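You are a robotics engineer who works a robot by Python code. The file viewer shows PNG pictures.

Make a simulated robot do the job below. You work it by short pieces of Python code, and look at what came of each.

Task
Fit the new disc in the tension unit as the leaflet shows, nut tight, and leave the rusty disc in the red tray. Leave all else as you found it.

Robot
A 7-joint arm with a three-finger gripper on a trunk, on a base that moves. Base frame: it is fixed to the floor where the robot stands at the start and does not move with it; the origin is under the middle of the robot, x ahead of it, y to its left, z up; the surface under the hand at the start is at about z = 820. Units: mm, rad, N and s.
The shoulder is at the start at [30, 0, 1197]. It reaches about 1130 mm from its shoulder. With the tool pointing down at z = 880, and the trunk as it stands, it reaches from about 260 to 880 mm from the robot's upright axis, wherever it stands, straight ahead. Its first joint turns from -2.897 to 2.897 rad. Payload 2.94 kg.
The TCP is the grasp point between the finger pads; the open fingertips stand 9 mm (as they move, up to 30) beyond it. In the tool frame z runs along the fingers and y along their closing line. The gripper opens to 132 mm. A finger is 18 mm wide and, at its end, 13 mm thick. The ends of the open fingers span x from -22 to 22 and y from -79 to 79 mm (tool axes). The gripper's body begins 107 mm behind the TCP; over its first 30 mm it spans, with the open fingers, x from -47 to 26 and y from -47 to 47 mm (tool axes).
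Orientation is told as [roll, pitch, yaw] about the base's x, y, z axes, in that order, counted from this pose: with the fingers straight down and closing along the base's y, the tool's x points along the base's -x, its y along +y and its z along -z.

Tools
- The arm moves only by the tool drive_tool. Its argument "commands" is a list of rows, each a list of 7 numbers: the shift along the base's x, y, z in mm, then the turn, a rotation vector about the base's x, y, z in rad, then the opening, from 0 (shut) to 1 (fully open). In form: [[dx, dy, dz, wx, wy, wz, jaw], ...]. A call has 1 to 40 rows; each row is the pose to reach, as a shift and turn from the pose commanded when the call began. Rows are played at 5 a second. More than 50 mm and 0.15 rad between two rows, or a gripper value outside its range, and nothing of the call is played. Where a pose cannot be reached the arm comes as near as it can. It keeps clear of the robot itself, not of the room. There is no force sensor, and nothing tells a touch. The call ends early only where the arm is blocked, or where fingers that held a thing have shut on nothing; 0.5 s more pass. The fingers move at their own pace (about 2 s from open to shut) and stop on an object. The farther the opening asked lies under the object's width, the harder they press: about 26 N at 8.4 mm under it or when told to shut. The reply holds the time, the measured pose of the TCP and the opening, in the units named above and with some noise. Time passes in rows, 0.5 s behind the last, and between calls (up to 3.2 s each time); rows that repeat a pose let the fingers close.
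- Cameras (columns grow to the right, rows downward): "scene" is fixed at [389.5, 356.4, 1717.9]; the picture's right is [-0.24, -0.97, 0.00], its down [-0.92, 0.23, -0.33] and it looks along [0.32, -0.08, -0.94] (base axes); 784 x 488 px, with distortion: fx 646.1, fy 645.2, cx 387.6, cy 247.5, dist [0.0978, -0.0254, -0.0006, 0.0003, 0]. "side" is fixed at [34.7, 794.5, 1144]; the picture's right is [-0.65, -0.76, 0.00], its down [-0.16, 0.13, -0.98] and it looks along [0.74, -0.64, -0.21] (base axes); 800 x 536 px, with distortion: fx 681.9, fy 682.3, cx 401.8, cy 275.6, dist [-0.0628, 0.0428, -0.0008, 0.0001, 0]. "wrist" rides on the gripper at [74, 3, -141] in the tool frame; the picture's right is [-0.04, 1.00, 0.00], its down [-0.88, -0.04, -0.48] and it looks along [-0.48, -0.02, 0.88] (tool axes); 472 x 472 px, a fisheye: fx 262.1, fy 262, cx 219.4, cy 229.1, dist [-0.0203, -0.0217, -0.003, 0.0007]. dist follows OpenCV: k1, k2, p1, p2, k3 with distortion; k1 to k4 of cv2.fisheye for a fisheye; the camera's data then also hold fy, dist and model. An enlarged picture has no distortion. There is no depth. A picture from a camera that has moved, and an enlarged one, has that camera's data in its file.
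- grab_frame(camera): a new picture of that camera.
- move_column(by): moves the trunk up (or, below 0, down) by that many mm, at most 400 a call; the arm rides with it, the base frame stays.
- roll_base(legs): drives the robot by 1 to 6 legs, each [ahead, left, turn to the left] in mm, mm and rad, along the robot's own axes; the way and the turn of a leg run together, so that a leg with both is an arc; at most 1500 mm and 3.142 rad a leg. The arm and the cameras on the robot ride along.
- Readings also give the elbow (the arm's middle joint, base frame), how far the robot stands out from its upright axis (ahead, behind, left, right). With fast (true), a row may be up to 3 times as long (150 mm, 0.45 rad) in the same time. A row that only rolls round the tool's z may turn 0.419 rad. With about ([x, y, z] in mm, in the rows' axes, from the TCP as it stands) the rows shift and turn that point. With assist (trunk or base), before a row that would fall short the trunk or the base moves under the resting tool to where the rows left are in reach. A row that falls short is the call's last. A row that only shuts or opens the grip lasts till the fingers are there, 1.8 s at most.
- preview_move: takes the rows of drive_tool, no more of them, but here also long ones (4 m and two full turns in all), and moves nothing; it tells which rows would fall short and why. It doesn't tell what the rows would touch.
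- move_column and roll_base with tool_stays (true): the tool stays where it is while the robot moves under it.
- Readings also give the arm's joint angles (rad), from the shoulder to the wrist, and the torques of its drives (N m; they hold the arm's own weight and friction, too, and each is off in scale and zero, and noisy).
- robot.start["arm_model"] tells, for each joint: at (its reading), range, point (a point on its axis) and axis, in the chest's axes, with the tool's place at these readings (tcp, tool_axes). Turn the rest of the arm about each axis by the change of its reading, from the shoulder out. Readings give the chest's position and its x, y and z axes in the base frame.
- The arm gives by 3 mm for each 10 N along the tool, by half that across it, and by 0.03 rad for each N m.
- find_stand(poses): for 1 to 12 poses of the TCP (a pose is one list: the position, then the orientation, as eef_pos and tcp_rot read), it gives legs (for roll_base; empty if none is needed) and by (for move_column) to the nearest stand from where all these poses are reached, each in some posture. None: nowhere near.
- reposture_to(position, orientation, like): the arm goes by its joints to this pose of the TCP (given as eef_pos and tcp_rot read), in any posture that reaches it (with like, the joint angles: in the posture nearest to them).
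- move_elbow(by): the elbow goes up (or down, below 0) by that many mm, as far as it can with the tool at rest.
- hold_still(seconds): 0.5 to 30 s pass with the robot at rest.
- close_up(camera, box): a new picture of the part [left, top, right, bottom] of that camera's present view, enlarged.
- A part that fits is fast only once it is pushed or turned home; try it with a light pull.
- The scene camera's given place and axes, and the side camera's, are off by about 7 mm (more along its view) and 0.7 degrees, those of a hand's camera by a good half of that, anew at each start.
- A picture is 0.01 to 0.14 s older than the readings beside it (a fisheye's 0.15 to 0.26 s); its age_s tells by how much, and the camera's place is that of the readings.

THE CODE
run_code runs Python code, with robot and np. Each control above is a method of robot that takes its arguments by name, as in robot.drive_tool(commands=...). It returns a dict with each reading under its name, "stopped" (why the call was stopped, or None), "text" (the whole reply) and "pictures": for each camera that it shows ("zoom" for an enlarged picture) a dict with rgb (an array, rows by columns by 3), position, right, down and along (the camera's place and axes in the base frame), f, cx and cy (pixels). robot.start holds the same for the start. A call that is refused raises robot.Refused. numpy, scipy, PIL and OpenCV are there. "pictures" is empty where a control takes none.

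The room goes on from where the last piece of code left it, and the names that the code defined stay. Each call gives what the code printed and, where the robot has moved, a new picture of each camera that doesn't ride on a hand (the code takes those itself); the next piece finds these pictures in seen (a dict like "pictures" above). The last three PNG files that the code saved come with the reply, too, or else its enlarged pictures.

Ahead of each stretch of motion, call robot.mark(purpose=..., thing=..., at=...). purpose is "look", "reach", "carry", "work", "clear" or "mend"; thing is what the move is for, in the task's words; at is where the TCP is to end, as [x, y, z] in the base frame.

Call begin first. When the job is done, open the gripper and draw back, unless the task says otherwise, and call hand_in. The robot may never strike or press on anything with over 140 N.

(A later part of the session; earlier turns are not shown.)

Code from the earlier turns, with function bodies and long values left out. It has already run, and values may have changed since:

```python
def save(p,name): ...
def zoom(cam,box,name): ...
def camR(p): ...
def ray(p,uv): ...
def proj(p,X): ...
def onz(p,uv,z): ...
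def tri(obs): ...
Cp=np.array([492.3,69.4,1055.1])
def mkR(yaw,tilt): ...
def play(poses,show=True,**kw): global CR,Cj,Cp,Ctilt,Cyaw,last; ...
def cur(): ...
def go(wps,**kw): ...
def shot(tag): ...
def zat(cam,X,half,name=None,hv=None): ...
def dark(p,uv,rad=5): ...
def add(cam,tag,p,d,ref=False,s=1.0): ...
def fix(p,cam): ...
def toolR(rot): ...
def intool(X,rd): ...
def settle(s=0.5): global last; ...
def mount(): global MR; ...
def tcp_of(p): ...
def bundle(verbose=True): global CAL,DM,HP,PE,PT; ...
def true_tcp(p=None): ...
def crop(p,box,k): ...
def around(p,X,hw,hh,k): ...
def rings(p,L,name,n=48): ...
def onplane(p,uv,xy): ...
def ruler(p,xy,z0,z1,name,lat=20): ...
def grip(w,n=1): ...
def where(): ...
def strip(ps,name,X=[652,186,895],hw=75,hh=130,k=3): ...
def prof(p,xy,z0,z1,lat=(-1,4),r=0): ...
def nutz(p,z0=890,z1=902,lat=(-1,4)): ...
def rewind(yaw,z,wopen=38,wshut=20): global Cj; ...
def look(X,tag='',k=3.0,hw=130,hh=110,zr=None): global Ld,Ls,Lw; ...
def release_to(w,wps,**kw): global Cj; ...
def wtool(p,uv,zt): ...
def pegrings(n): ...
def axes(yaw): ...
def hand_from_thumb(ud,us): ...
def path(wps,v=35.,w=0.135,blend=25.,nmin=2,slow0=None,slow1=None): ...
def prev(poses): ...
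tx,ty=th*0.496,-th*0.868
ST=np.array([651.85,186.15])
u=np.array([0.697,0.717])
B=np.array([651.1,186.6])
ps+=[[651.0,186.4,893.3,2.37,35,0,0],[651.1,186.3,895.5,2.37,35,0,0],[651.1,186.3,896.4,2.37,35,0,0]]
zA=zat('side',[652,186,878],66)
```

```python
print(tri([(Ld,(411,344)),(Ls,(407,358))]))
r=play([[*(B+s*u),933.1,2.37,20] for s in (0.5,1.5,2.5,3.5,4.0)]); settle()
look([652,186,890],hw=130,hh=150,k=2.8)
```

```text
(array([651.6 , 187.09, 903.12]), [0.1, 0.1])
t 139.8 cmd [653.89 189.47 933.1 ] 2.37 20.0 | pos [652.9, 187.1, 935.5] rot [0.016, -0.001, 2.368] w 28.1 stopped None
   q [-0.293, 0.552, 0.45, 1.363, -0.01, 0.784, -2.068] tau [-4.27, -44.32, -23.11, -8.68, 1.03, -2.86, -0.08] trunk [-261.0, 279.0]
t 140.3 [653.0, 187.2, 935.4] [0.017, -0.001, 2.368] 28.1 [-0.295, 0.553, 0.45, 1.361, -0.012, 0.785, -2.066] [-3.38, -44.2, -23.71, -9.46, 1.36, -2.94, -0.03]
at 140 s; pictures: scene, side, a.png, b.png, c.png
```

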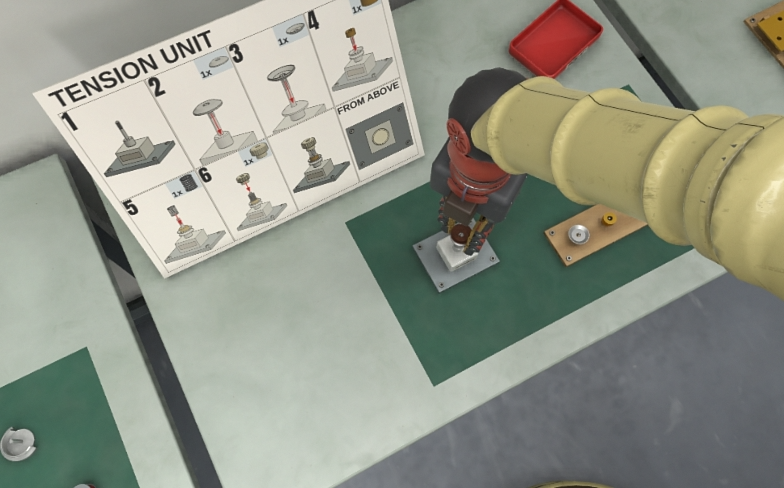

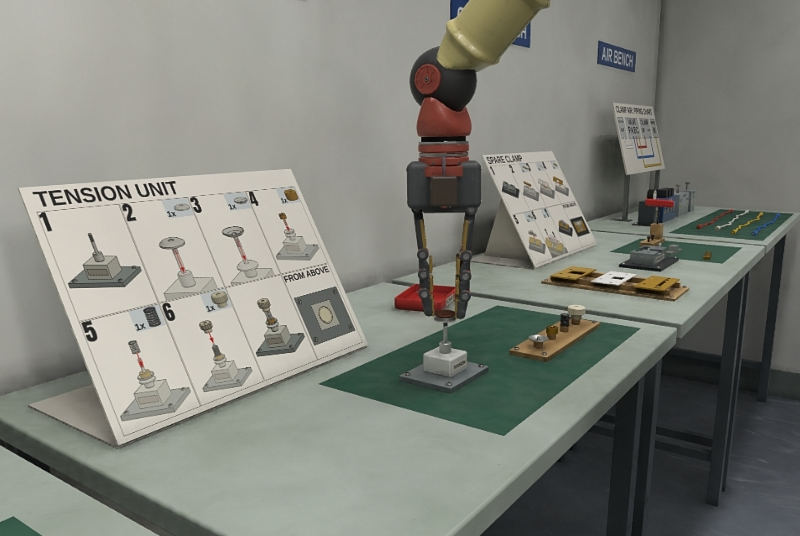

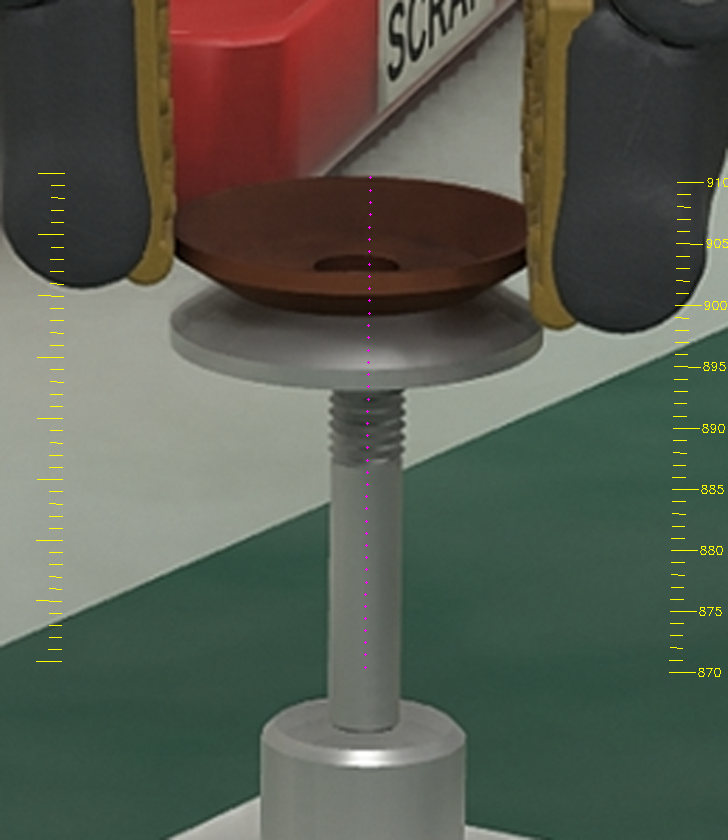

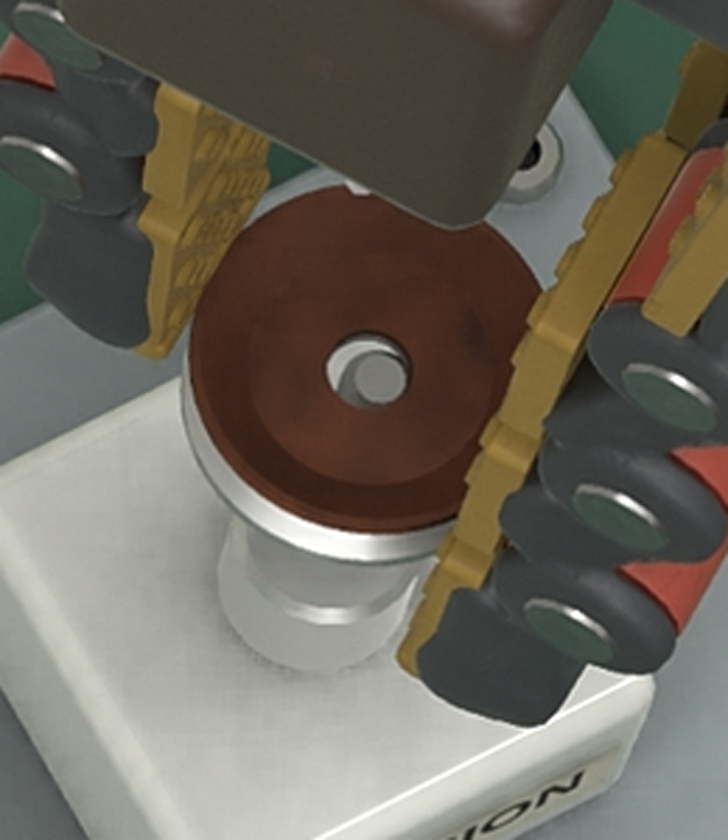

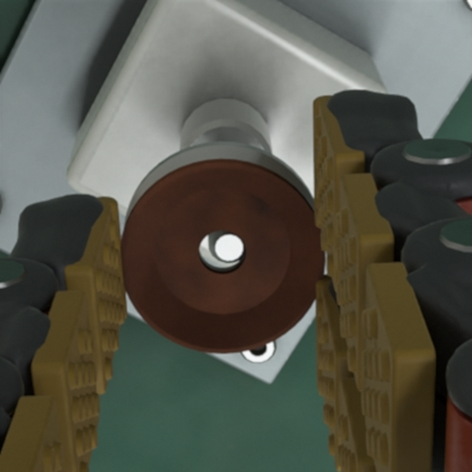

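```python
ims=[]
for z in (934.1,935.1):
    r=play([[*(B+4*u),z,2.37,20]]*2)
    ims.append(around(fix(zat('side',[652,186,890],66),'side'),[652,186,892],85,110,3))
ruler(ims[0],ST,875,910,'a.png',17); ruler(ims[1],ST,875,910,'b.png',17)
```

```text
t 140.8 cmd [653.89 189.47 934.1 ] 2.37 20.0 | pos [653.0, 187.2, 935.3] rot [0.017, -0.001, 2.368] w 28.1 stopped None
   q [-0.295, 0.555, 0.45, 1.361, -0.012, 0.785, -2.065] tau [-4.12, -44.26, -23.26, -9.58, 1.58, -3.15, -0.02] trunk [-261.0, 279.0]
t 141.3 cmd [653.89 189.47 935.1 ] 2.37 20.0 | pos [653.1, 187.2, 935.3] rot [0.016, 0.001, 2.368] w 28.1 stopped None
   q [-0.295, 0.553, 0.449, 1.361, -0.012, 0.787, -2.065] tau [-3.54, -47.99, -24.23, -10.26, 1.52, -3.21, -0.09] trunk [-261.0, 279.0]
at 141 s; pictures: scene, side, a.png, b.png
```

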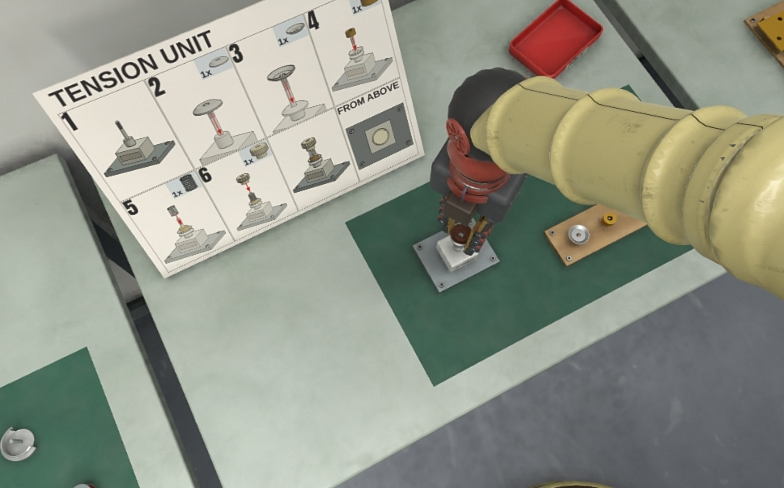

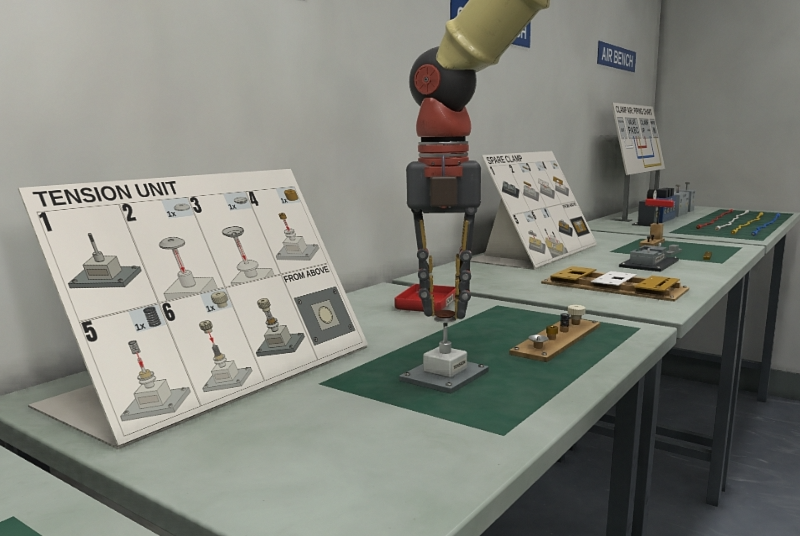

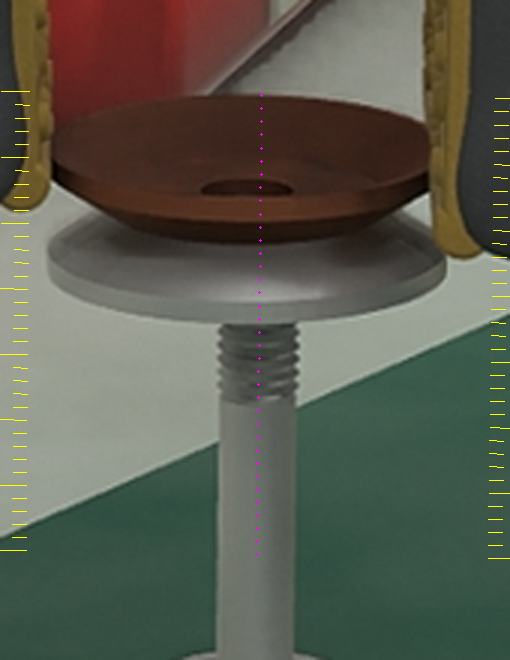

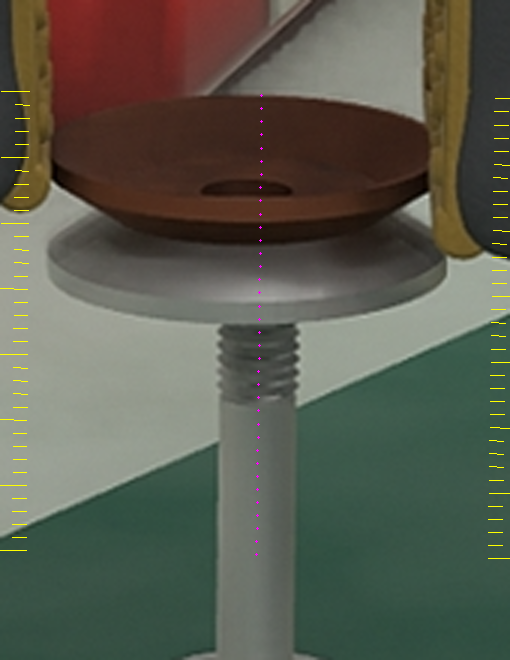

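```python
r=play([[*(B+s*u),z,2.37,20] for s,z in ((3.0,934.0),(1.5,933.7),(0.5,933.7))]); settle()
look([652,186,902],hw=130,k=3.2)
```

```text
t 142.2 cmd [651.45 186.96 933.7 ] 2.37 20.0 | pos [651.1, 186.2, 936.2] rot [0.007, 0.001, 2.371] w 28.1 stopped None
   q [-0.291, 0.543, 0.454, 1.372, -0.007, 0.773, -2.072] tau [-1.75, -42.63, -21.44, -7.17, 0.56, -0.87, -0.17] trunk [-261.0, 279.0]
t 142.8 [651.0, 186.1, 936.5] [0.005, 0.0, 2.369] 28.1 [-0.291, 0.541, 0.456, 1.374, -0.003, 0.77, -2.075] [-1.12, -42.56, -20.11, -6.12, 0.39, -0.55, -0.24]
at 143 s; pictures: scene, side, a.png, b.png, c.png
```

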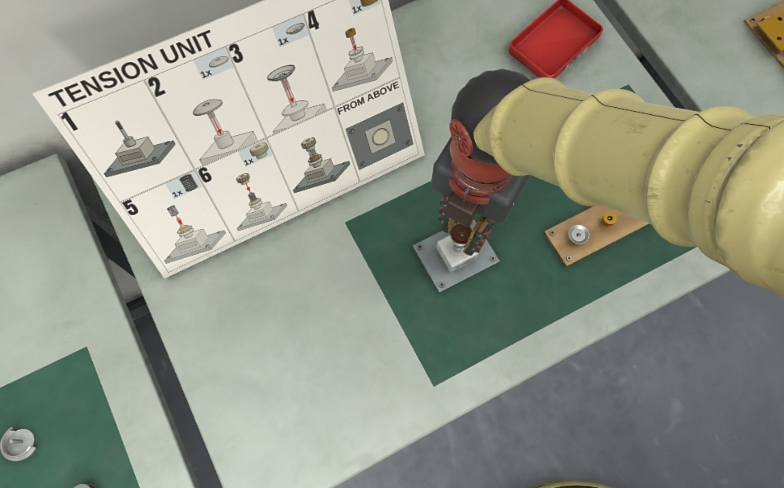

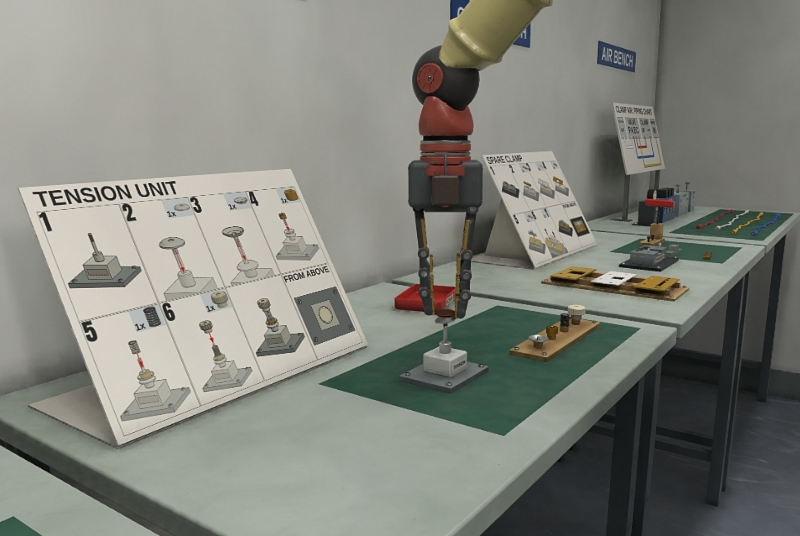

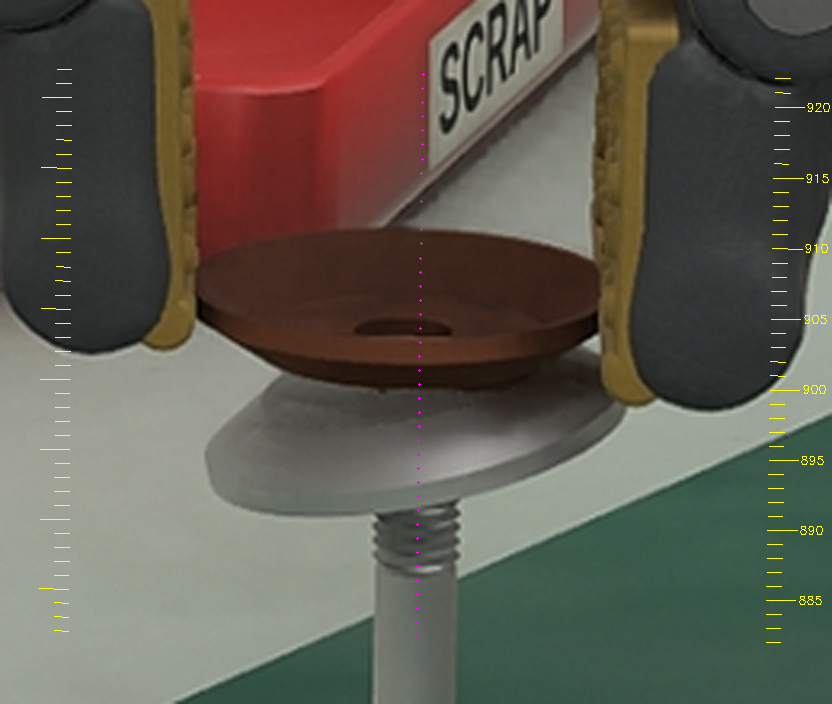

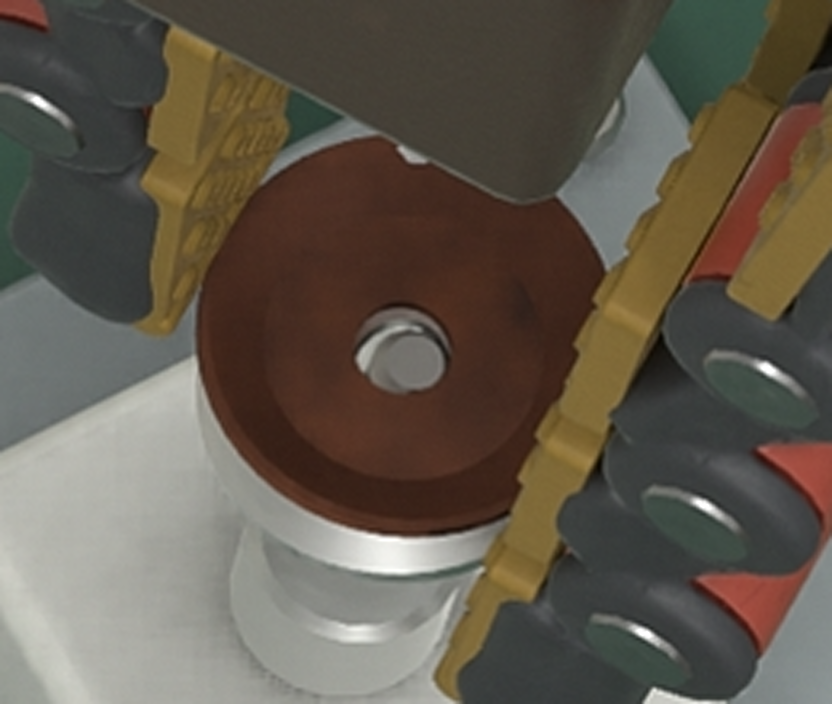

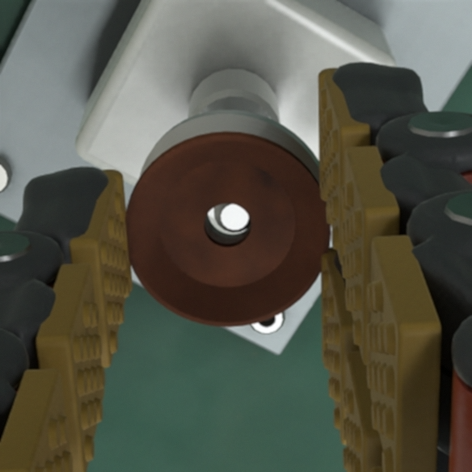

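```python
settle(0.7)
look([652,186,890],hw=130,hh=150,k=2.8)
```

```text
t 143.5 [651.0, 186.1, 936.6] [0.005, 0.0, 2.369] 28.1 [-0.291, 0.539, 0.456, 1.375, -0.003, 0.77, -2.075] [-1.81, -42.3, -20.69, -7.02, 0.3, -0.39, -0.19]
at 144 s; pictures: scene, side, a.png, b.png, c.png
```

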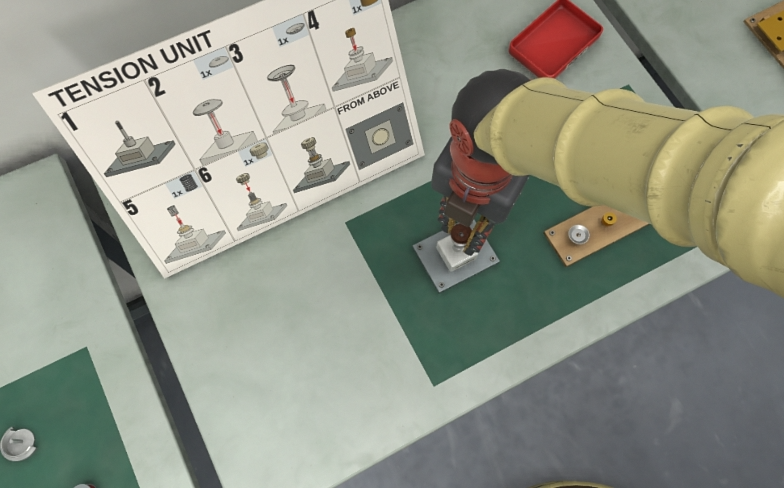

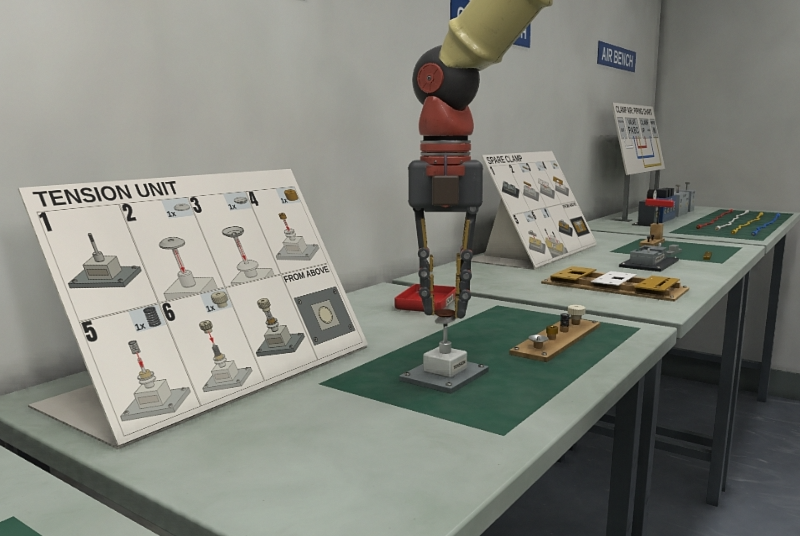

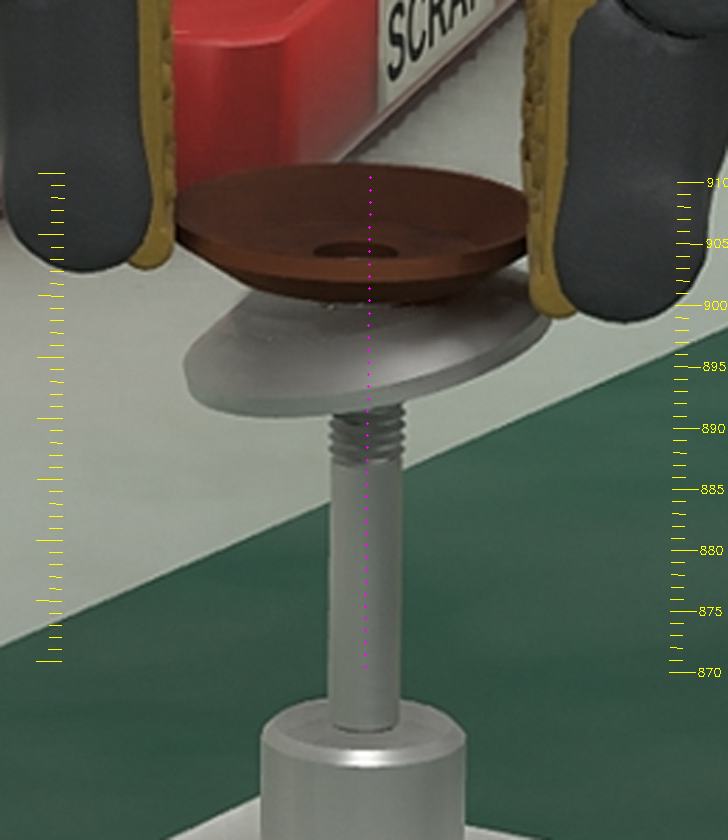

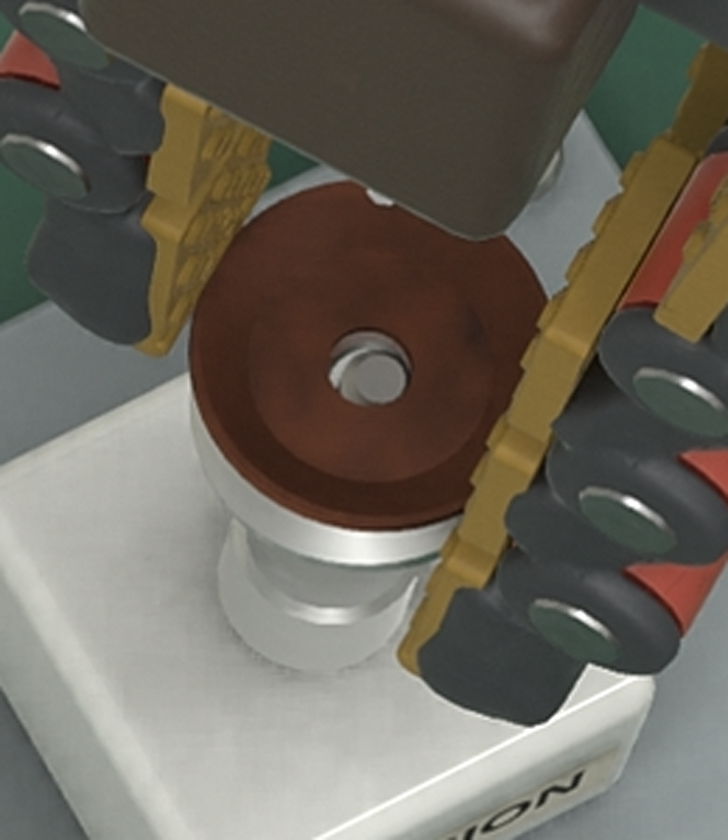

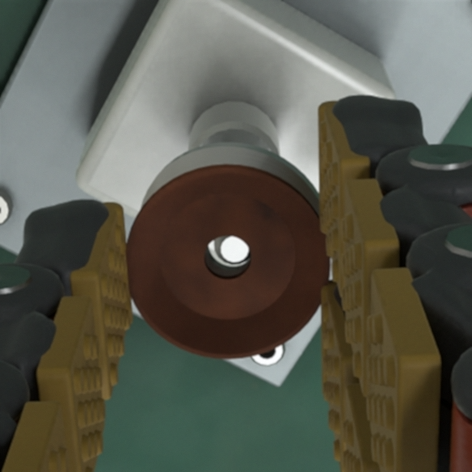

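```python
r=play([[*(B+s*u),z,2.37,20] for s,z in ((-0.2,934.1),(-0.8,934.6))]); settle()
look([652,186,885],hw=130,hh=160,k=2.6,zr=(858,910))
```

```text
t 144.0 cmd [650.54 186.03 934.6 ] 2.37 20.0 | pos [650.8, 186.2, 935.9] rot [0.003, -0.002, 2.369] w 28.1 stopped None
   q [-0.29, 0.538, 0.456, 1.377, -0.002, 0.768, -2.079] tau [-1.18, -42.02, -19.98, -6.84, 0.05, -0.3, -0.14] trunk [-261.0, 279.0]
t 144.5 [650.8, 186.0, 935.9] [0.003, -0.002, 2.369] 28.1 [-0.29, 0.538, 0.456, 1.377, -0.002, 0.768, -2.079] [-1.38, -42.44, -20.37, -6.81, -0.02, -0.05, -0.09]
at 145 s; pictures: scene, side, a.png, b.png, c.png
```

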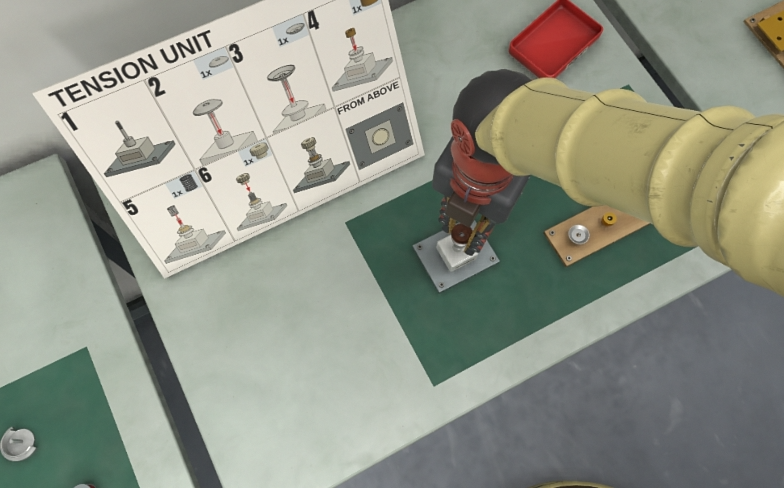

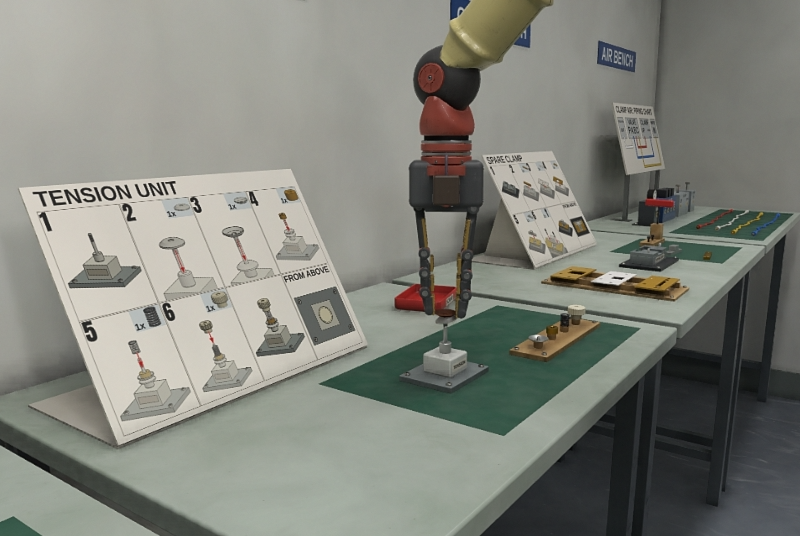

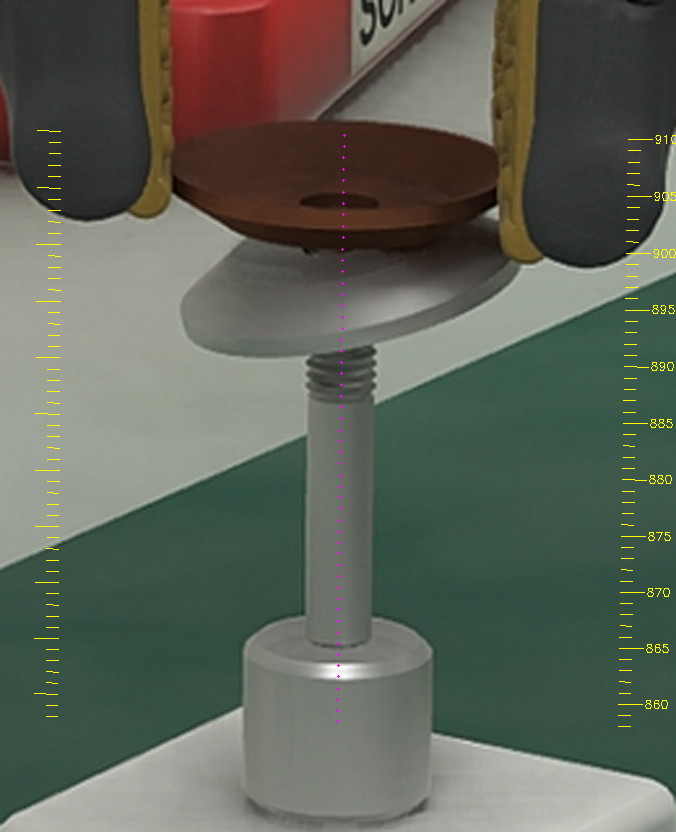

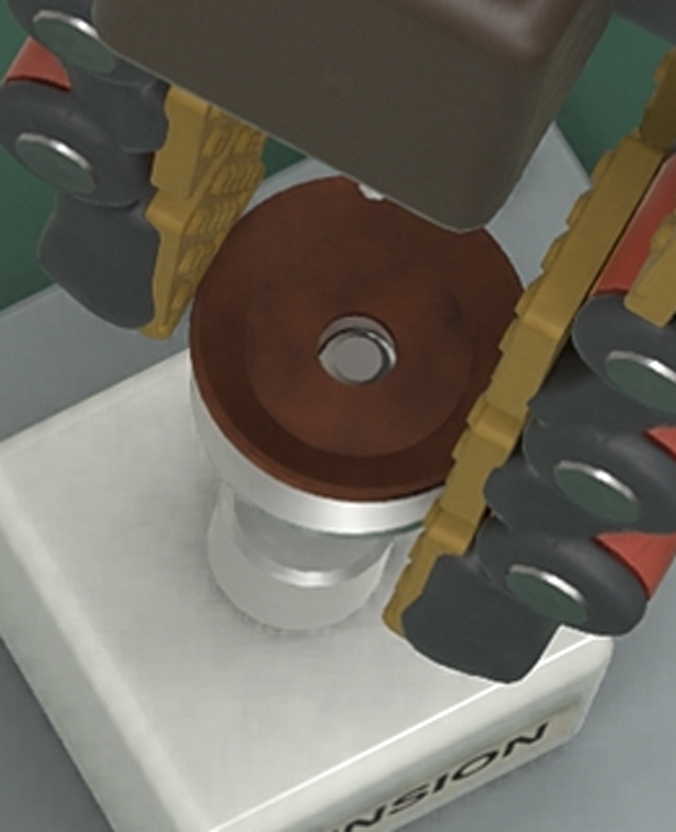

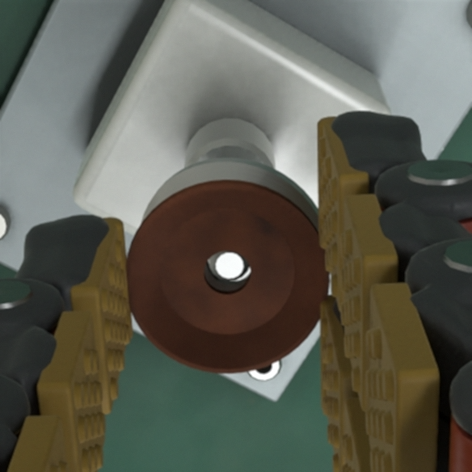

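```python
robot.mark(purpose='mend',thing='rusty disc',at=[652,186,922])
r=go([[650.7,185.9,921,2.37,20]],v=5)
look([652,186,885],hw=130,hh=160,k=2.6,zr=(858,910))
```

```text
t 145.9 cmd [650.7 185.9 921. ] 2.37 20.0 | pos [650.3, 185.1, 923.7] rot [0.003, -0.002, 2.369] w 28.1 stopped None
   q [-0.288, 0.555, 0.464, 1.372, -0.002, 0.749, -2.08] tau [-0.7, -42.78, -20.87, -7.0, -0.09, -0.12, -0.17] trunk [-261.0, 279.0]
at 146 s; pictures: scene, side, a.png, b.png, c.png
```

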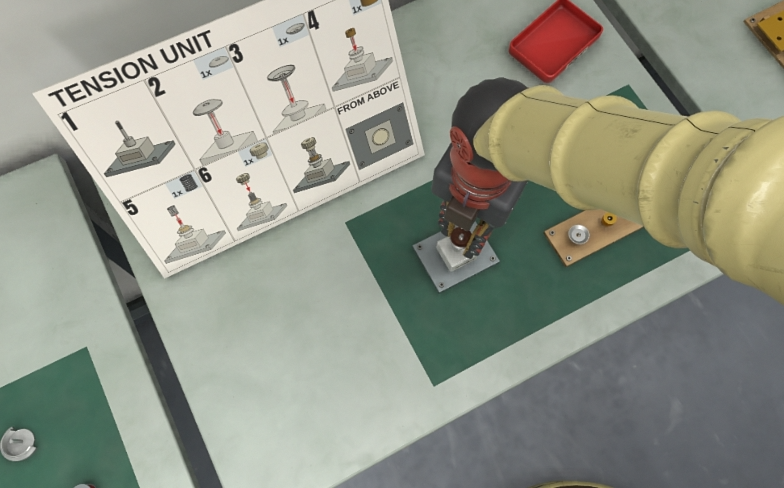

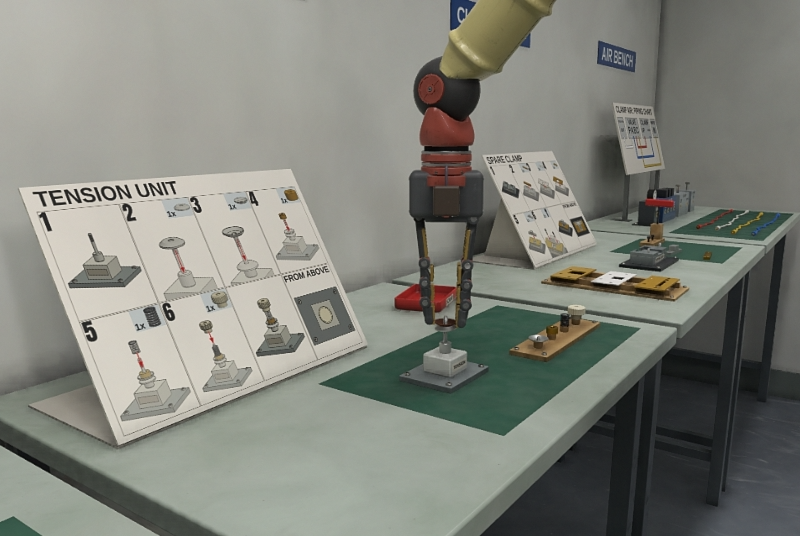

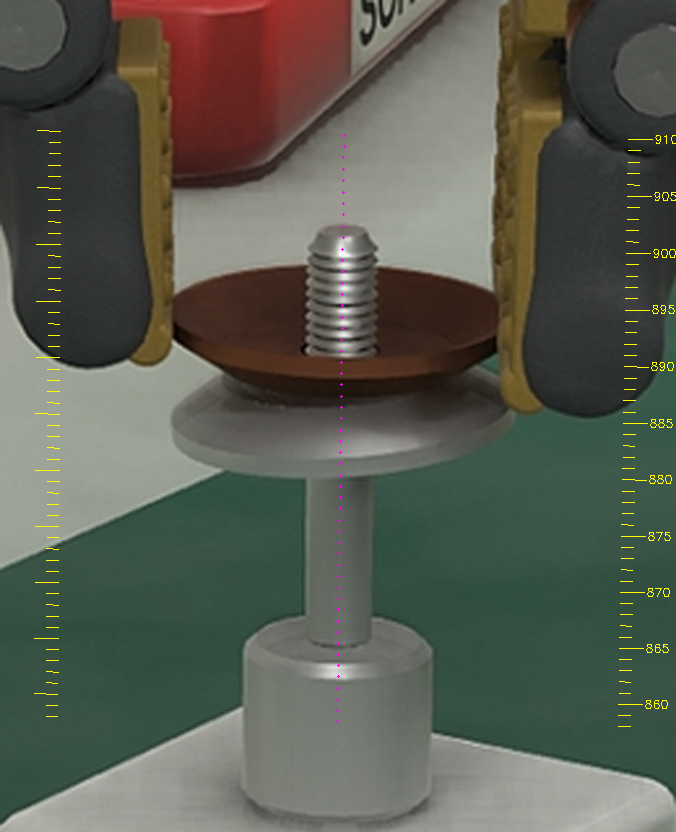

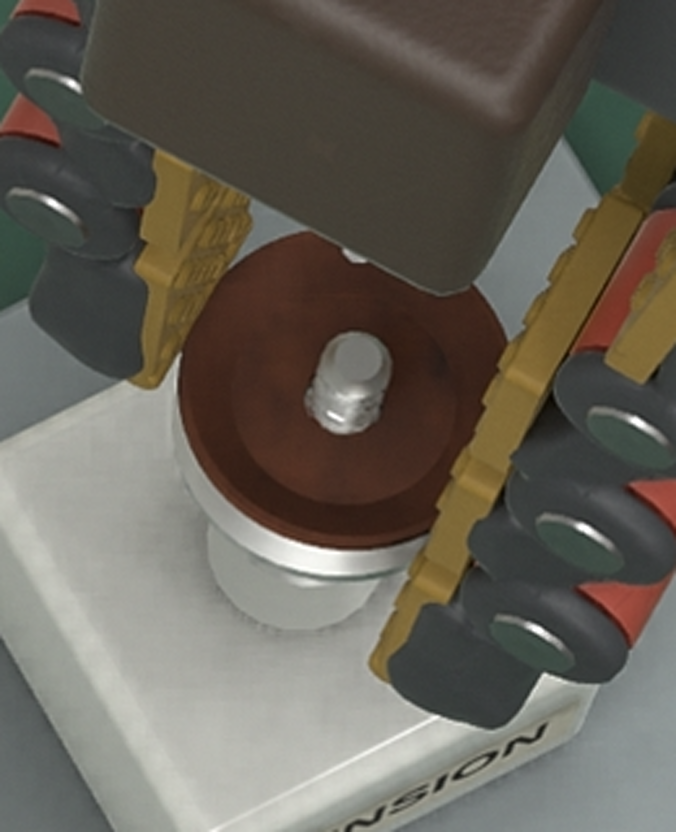

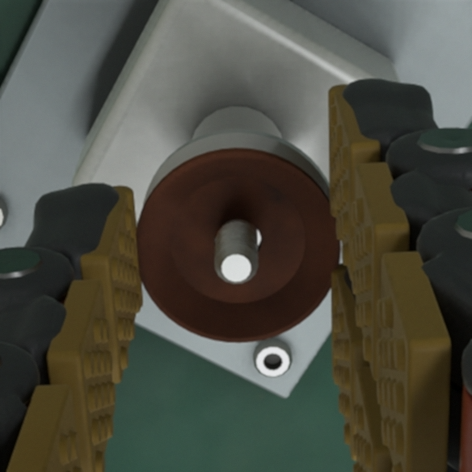

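```python
r=play([[651.0,186.3,921.8,2.37,20],[651.1,186.4,924,2.37,20],[651.1,186.4,927,2.37,20],[651.1,186.4,929.3,2.37,20],[651.1,186.4,930.3,2.37,20]]); settle()
look([652,186,885],hw=130,hh=160,k=2.6,zr=(858,910))
```

```text
t 147.1 cmd [651.1 186.4 930.3] 2.37 20.0 | pos [650.6, 186.7, 932.7] rot [0.003, -0.002, 2.369] w 28.1 stopped None
   q [-0.29, 0.543, 0.459, 1.375, -0.002, 0.761, -2.079] tau [-0.53, -41.54, -20.52, -7.15, -0.14, -0.12, -0.15] trunk [-261.0, 279.0]
t 147.6 [650.9, 186.8, 932.5] [0.003, -0.002, 2.369] 28.1 [-0.29, 0.543, 0.459, 1.375, -0.002, 0.761, -2.079] [-1.39, -42.64, -19.25, -5.85, 0.05, -0.21, -0.08]
at 148 s; pictures: scene, side, a.png, b.png, c.png
```

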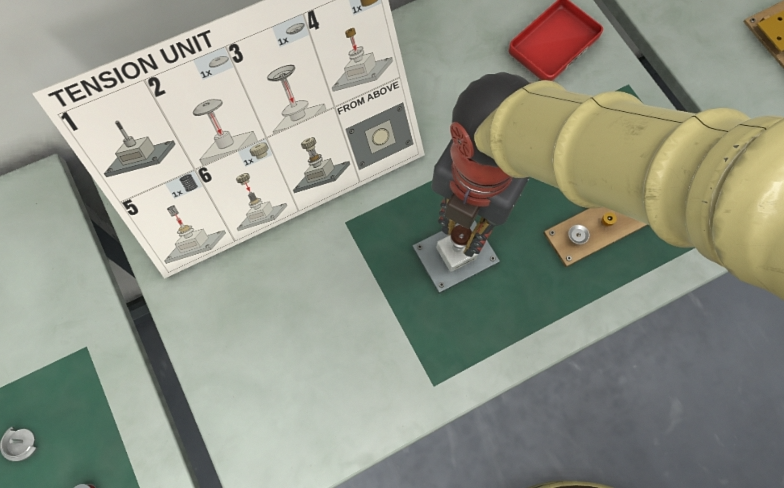

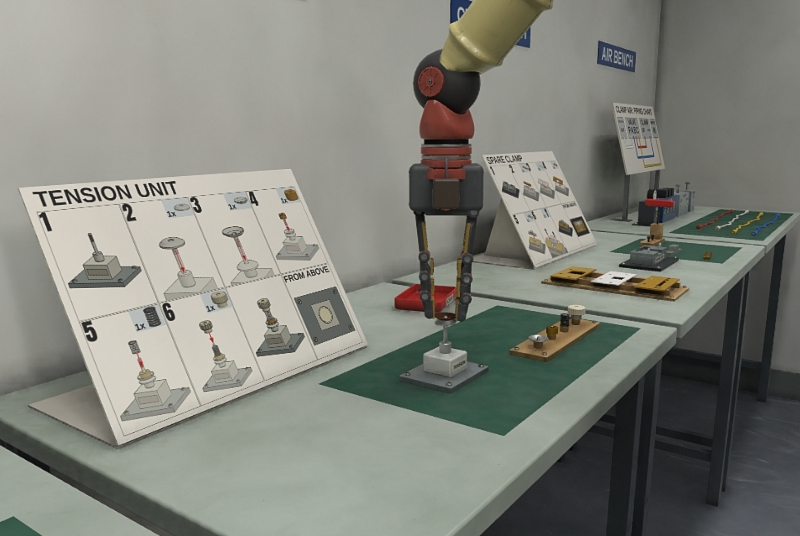

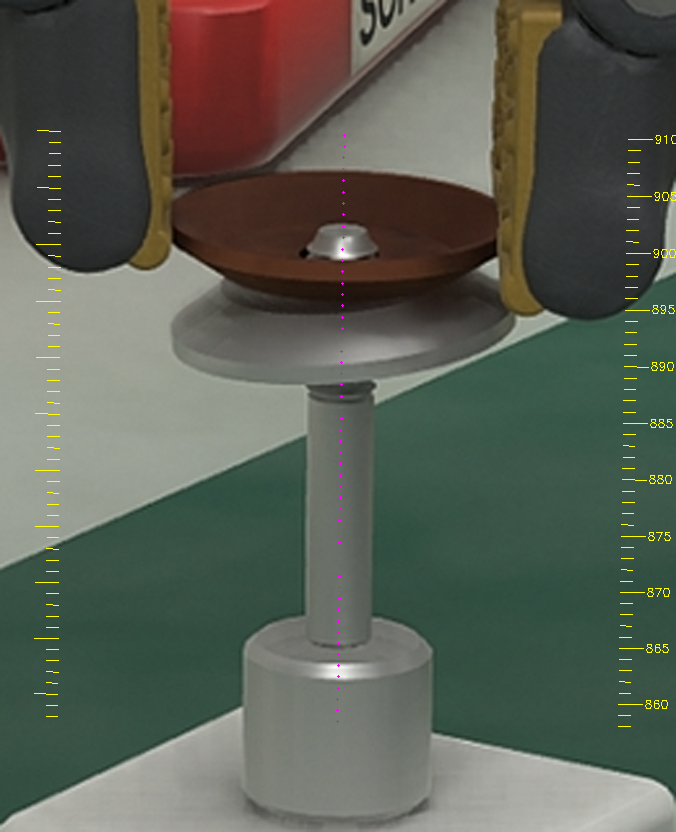

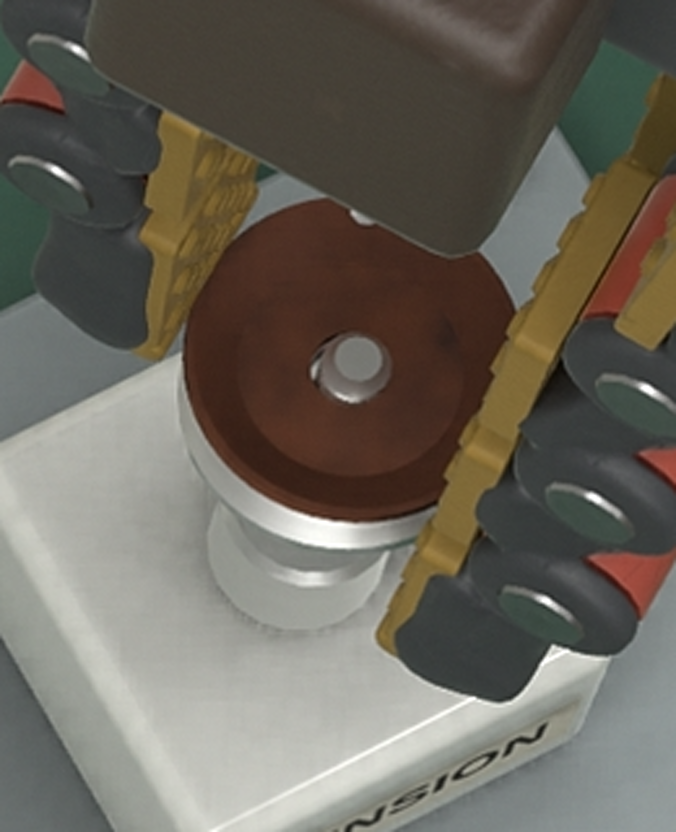

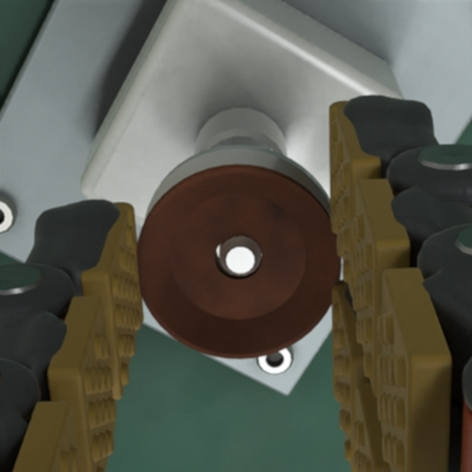

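```python
B2=np.array([650.8,186.1])
ps=[[*B2,z,2.37,20] for z in (928,924,919,915,913)]+[[*(B2-s*u),z,2.37,20] for s,z in ((1.2,912.5),(2.2,912.5),(2.4,913.5),(2.4,916),(2.4,919),(2.2,921.5),(2.0,922.5))]
r=play(ps); settle()
look([652,186,885],hw=130,hh=160,k=2.6,zr=(858,910))
```

```text
t 150.3 cmd [649.41 184.67 922.5 ] 2.37 20.0 | pos [650.7, 184.3, 924.5] rot [-0.001, 0.0, 2.37] w 28.1 stopped None
   q [-0.288, 0.545, 0.469, 1.381, 0.0, 0.738, -2.082] tau [-0.21, -41.58, -19.22, -5.62, -0.47, 1.19, -0.07] trunk [-261.0, 279.0]
t 150.8 [650.7, 184.3, 924.5] [-0.001, 0.0, 2.37] 28.1 [-0.288, 0.545, 0.469, 1.381, 0.0, 0.74, -2.082] [-0.97, -41.09, -19.1, -5.48, -0.33, 1.16, -0.11]
at 151 s; pictures: scene, side, a.png, b.png, c.png
```

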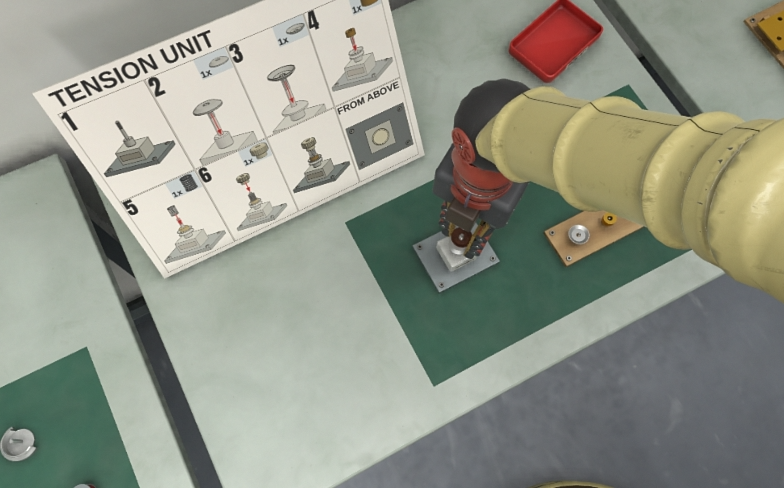

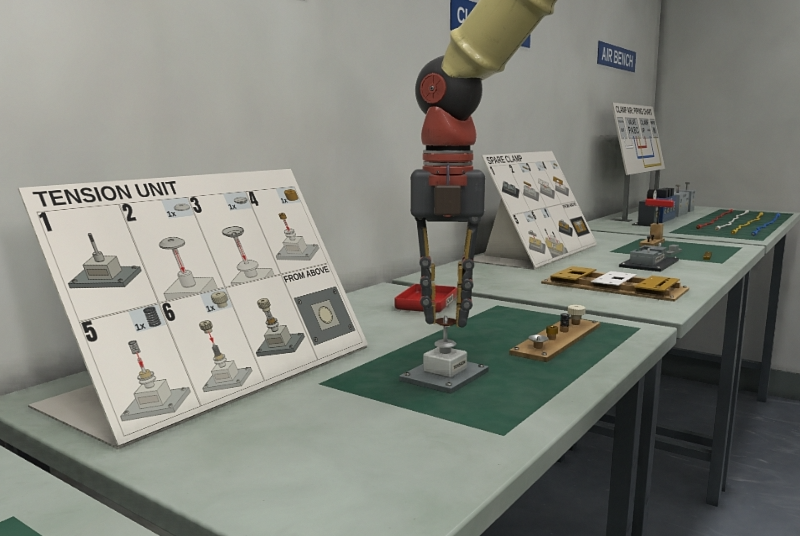

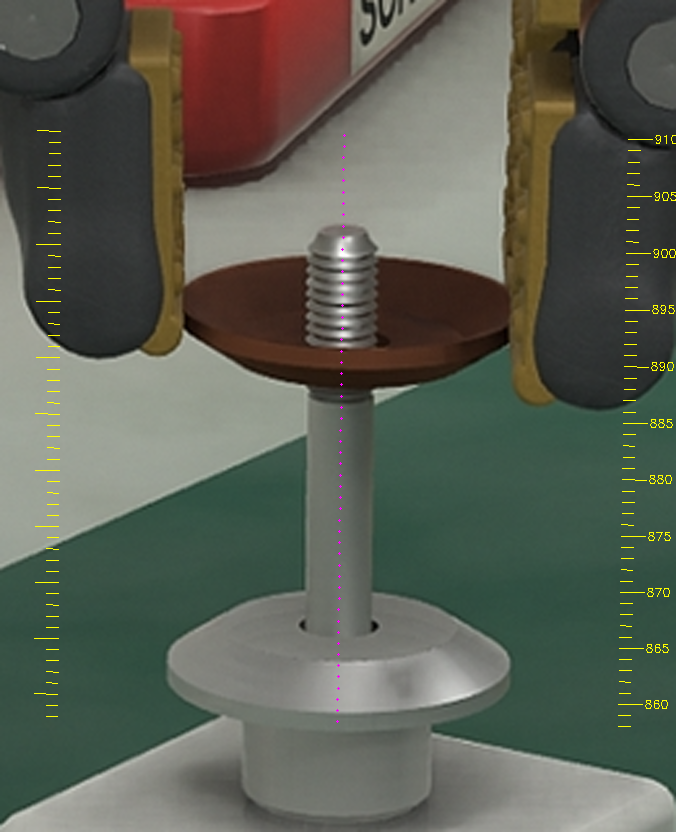

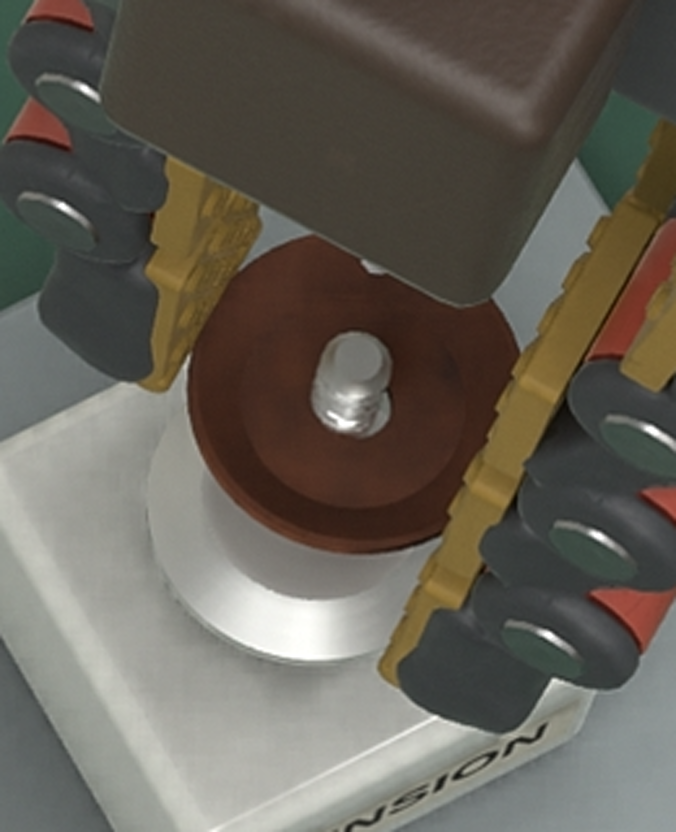

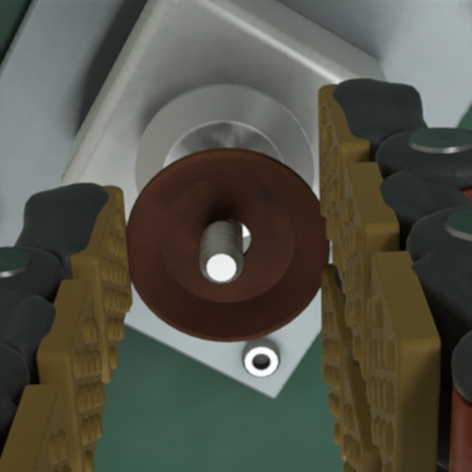

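```python
robot.mark(purpose='carry',thing='rusty disc',at=[944,-49,857])
first=np.array([650.9,186.2,924.5,2.37,20,0,0.])
sv=Cp.copy(); Cp=first[:3].copy()
ps=path([[650.9,186.2,975,2.37,20,0,0],[938,-49,925,2.09,20,tx,ty],[941.5,-47,856.2,2.09,20,tx,ty]],v=32,blend=28,slow0=(12,10),slow1=(15,9)); Cp=sv
r=play([first]+ps)
look([949,-44,845],hw=220,hh=170,k=1.9)
```

```text
t 155.8 cmd [941.5 -47.  856.2] 2.09 20.0 | pos [945.4, -48.9, 858.3] rot [-0.254, 0.0, 2.09] w 28.1 stopped None
   q [0.098, 1.401, 0.056, 0.442, 0.171, 1.033, -2.26] tau [-0.67, -58.63, -23.52, -8.83, 0.31, -0.79, -0.08] trunk [-261.0, 279.0]
at 156 s; pictures: scene, side, a.png, b.png, c.png
```

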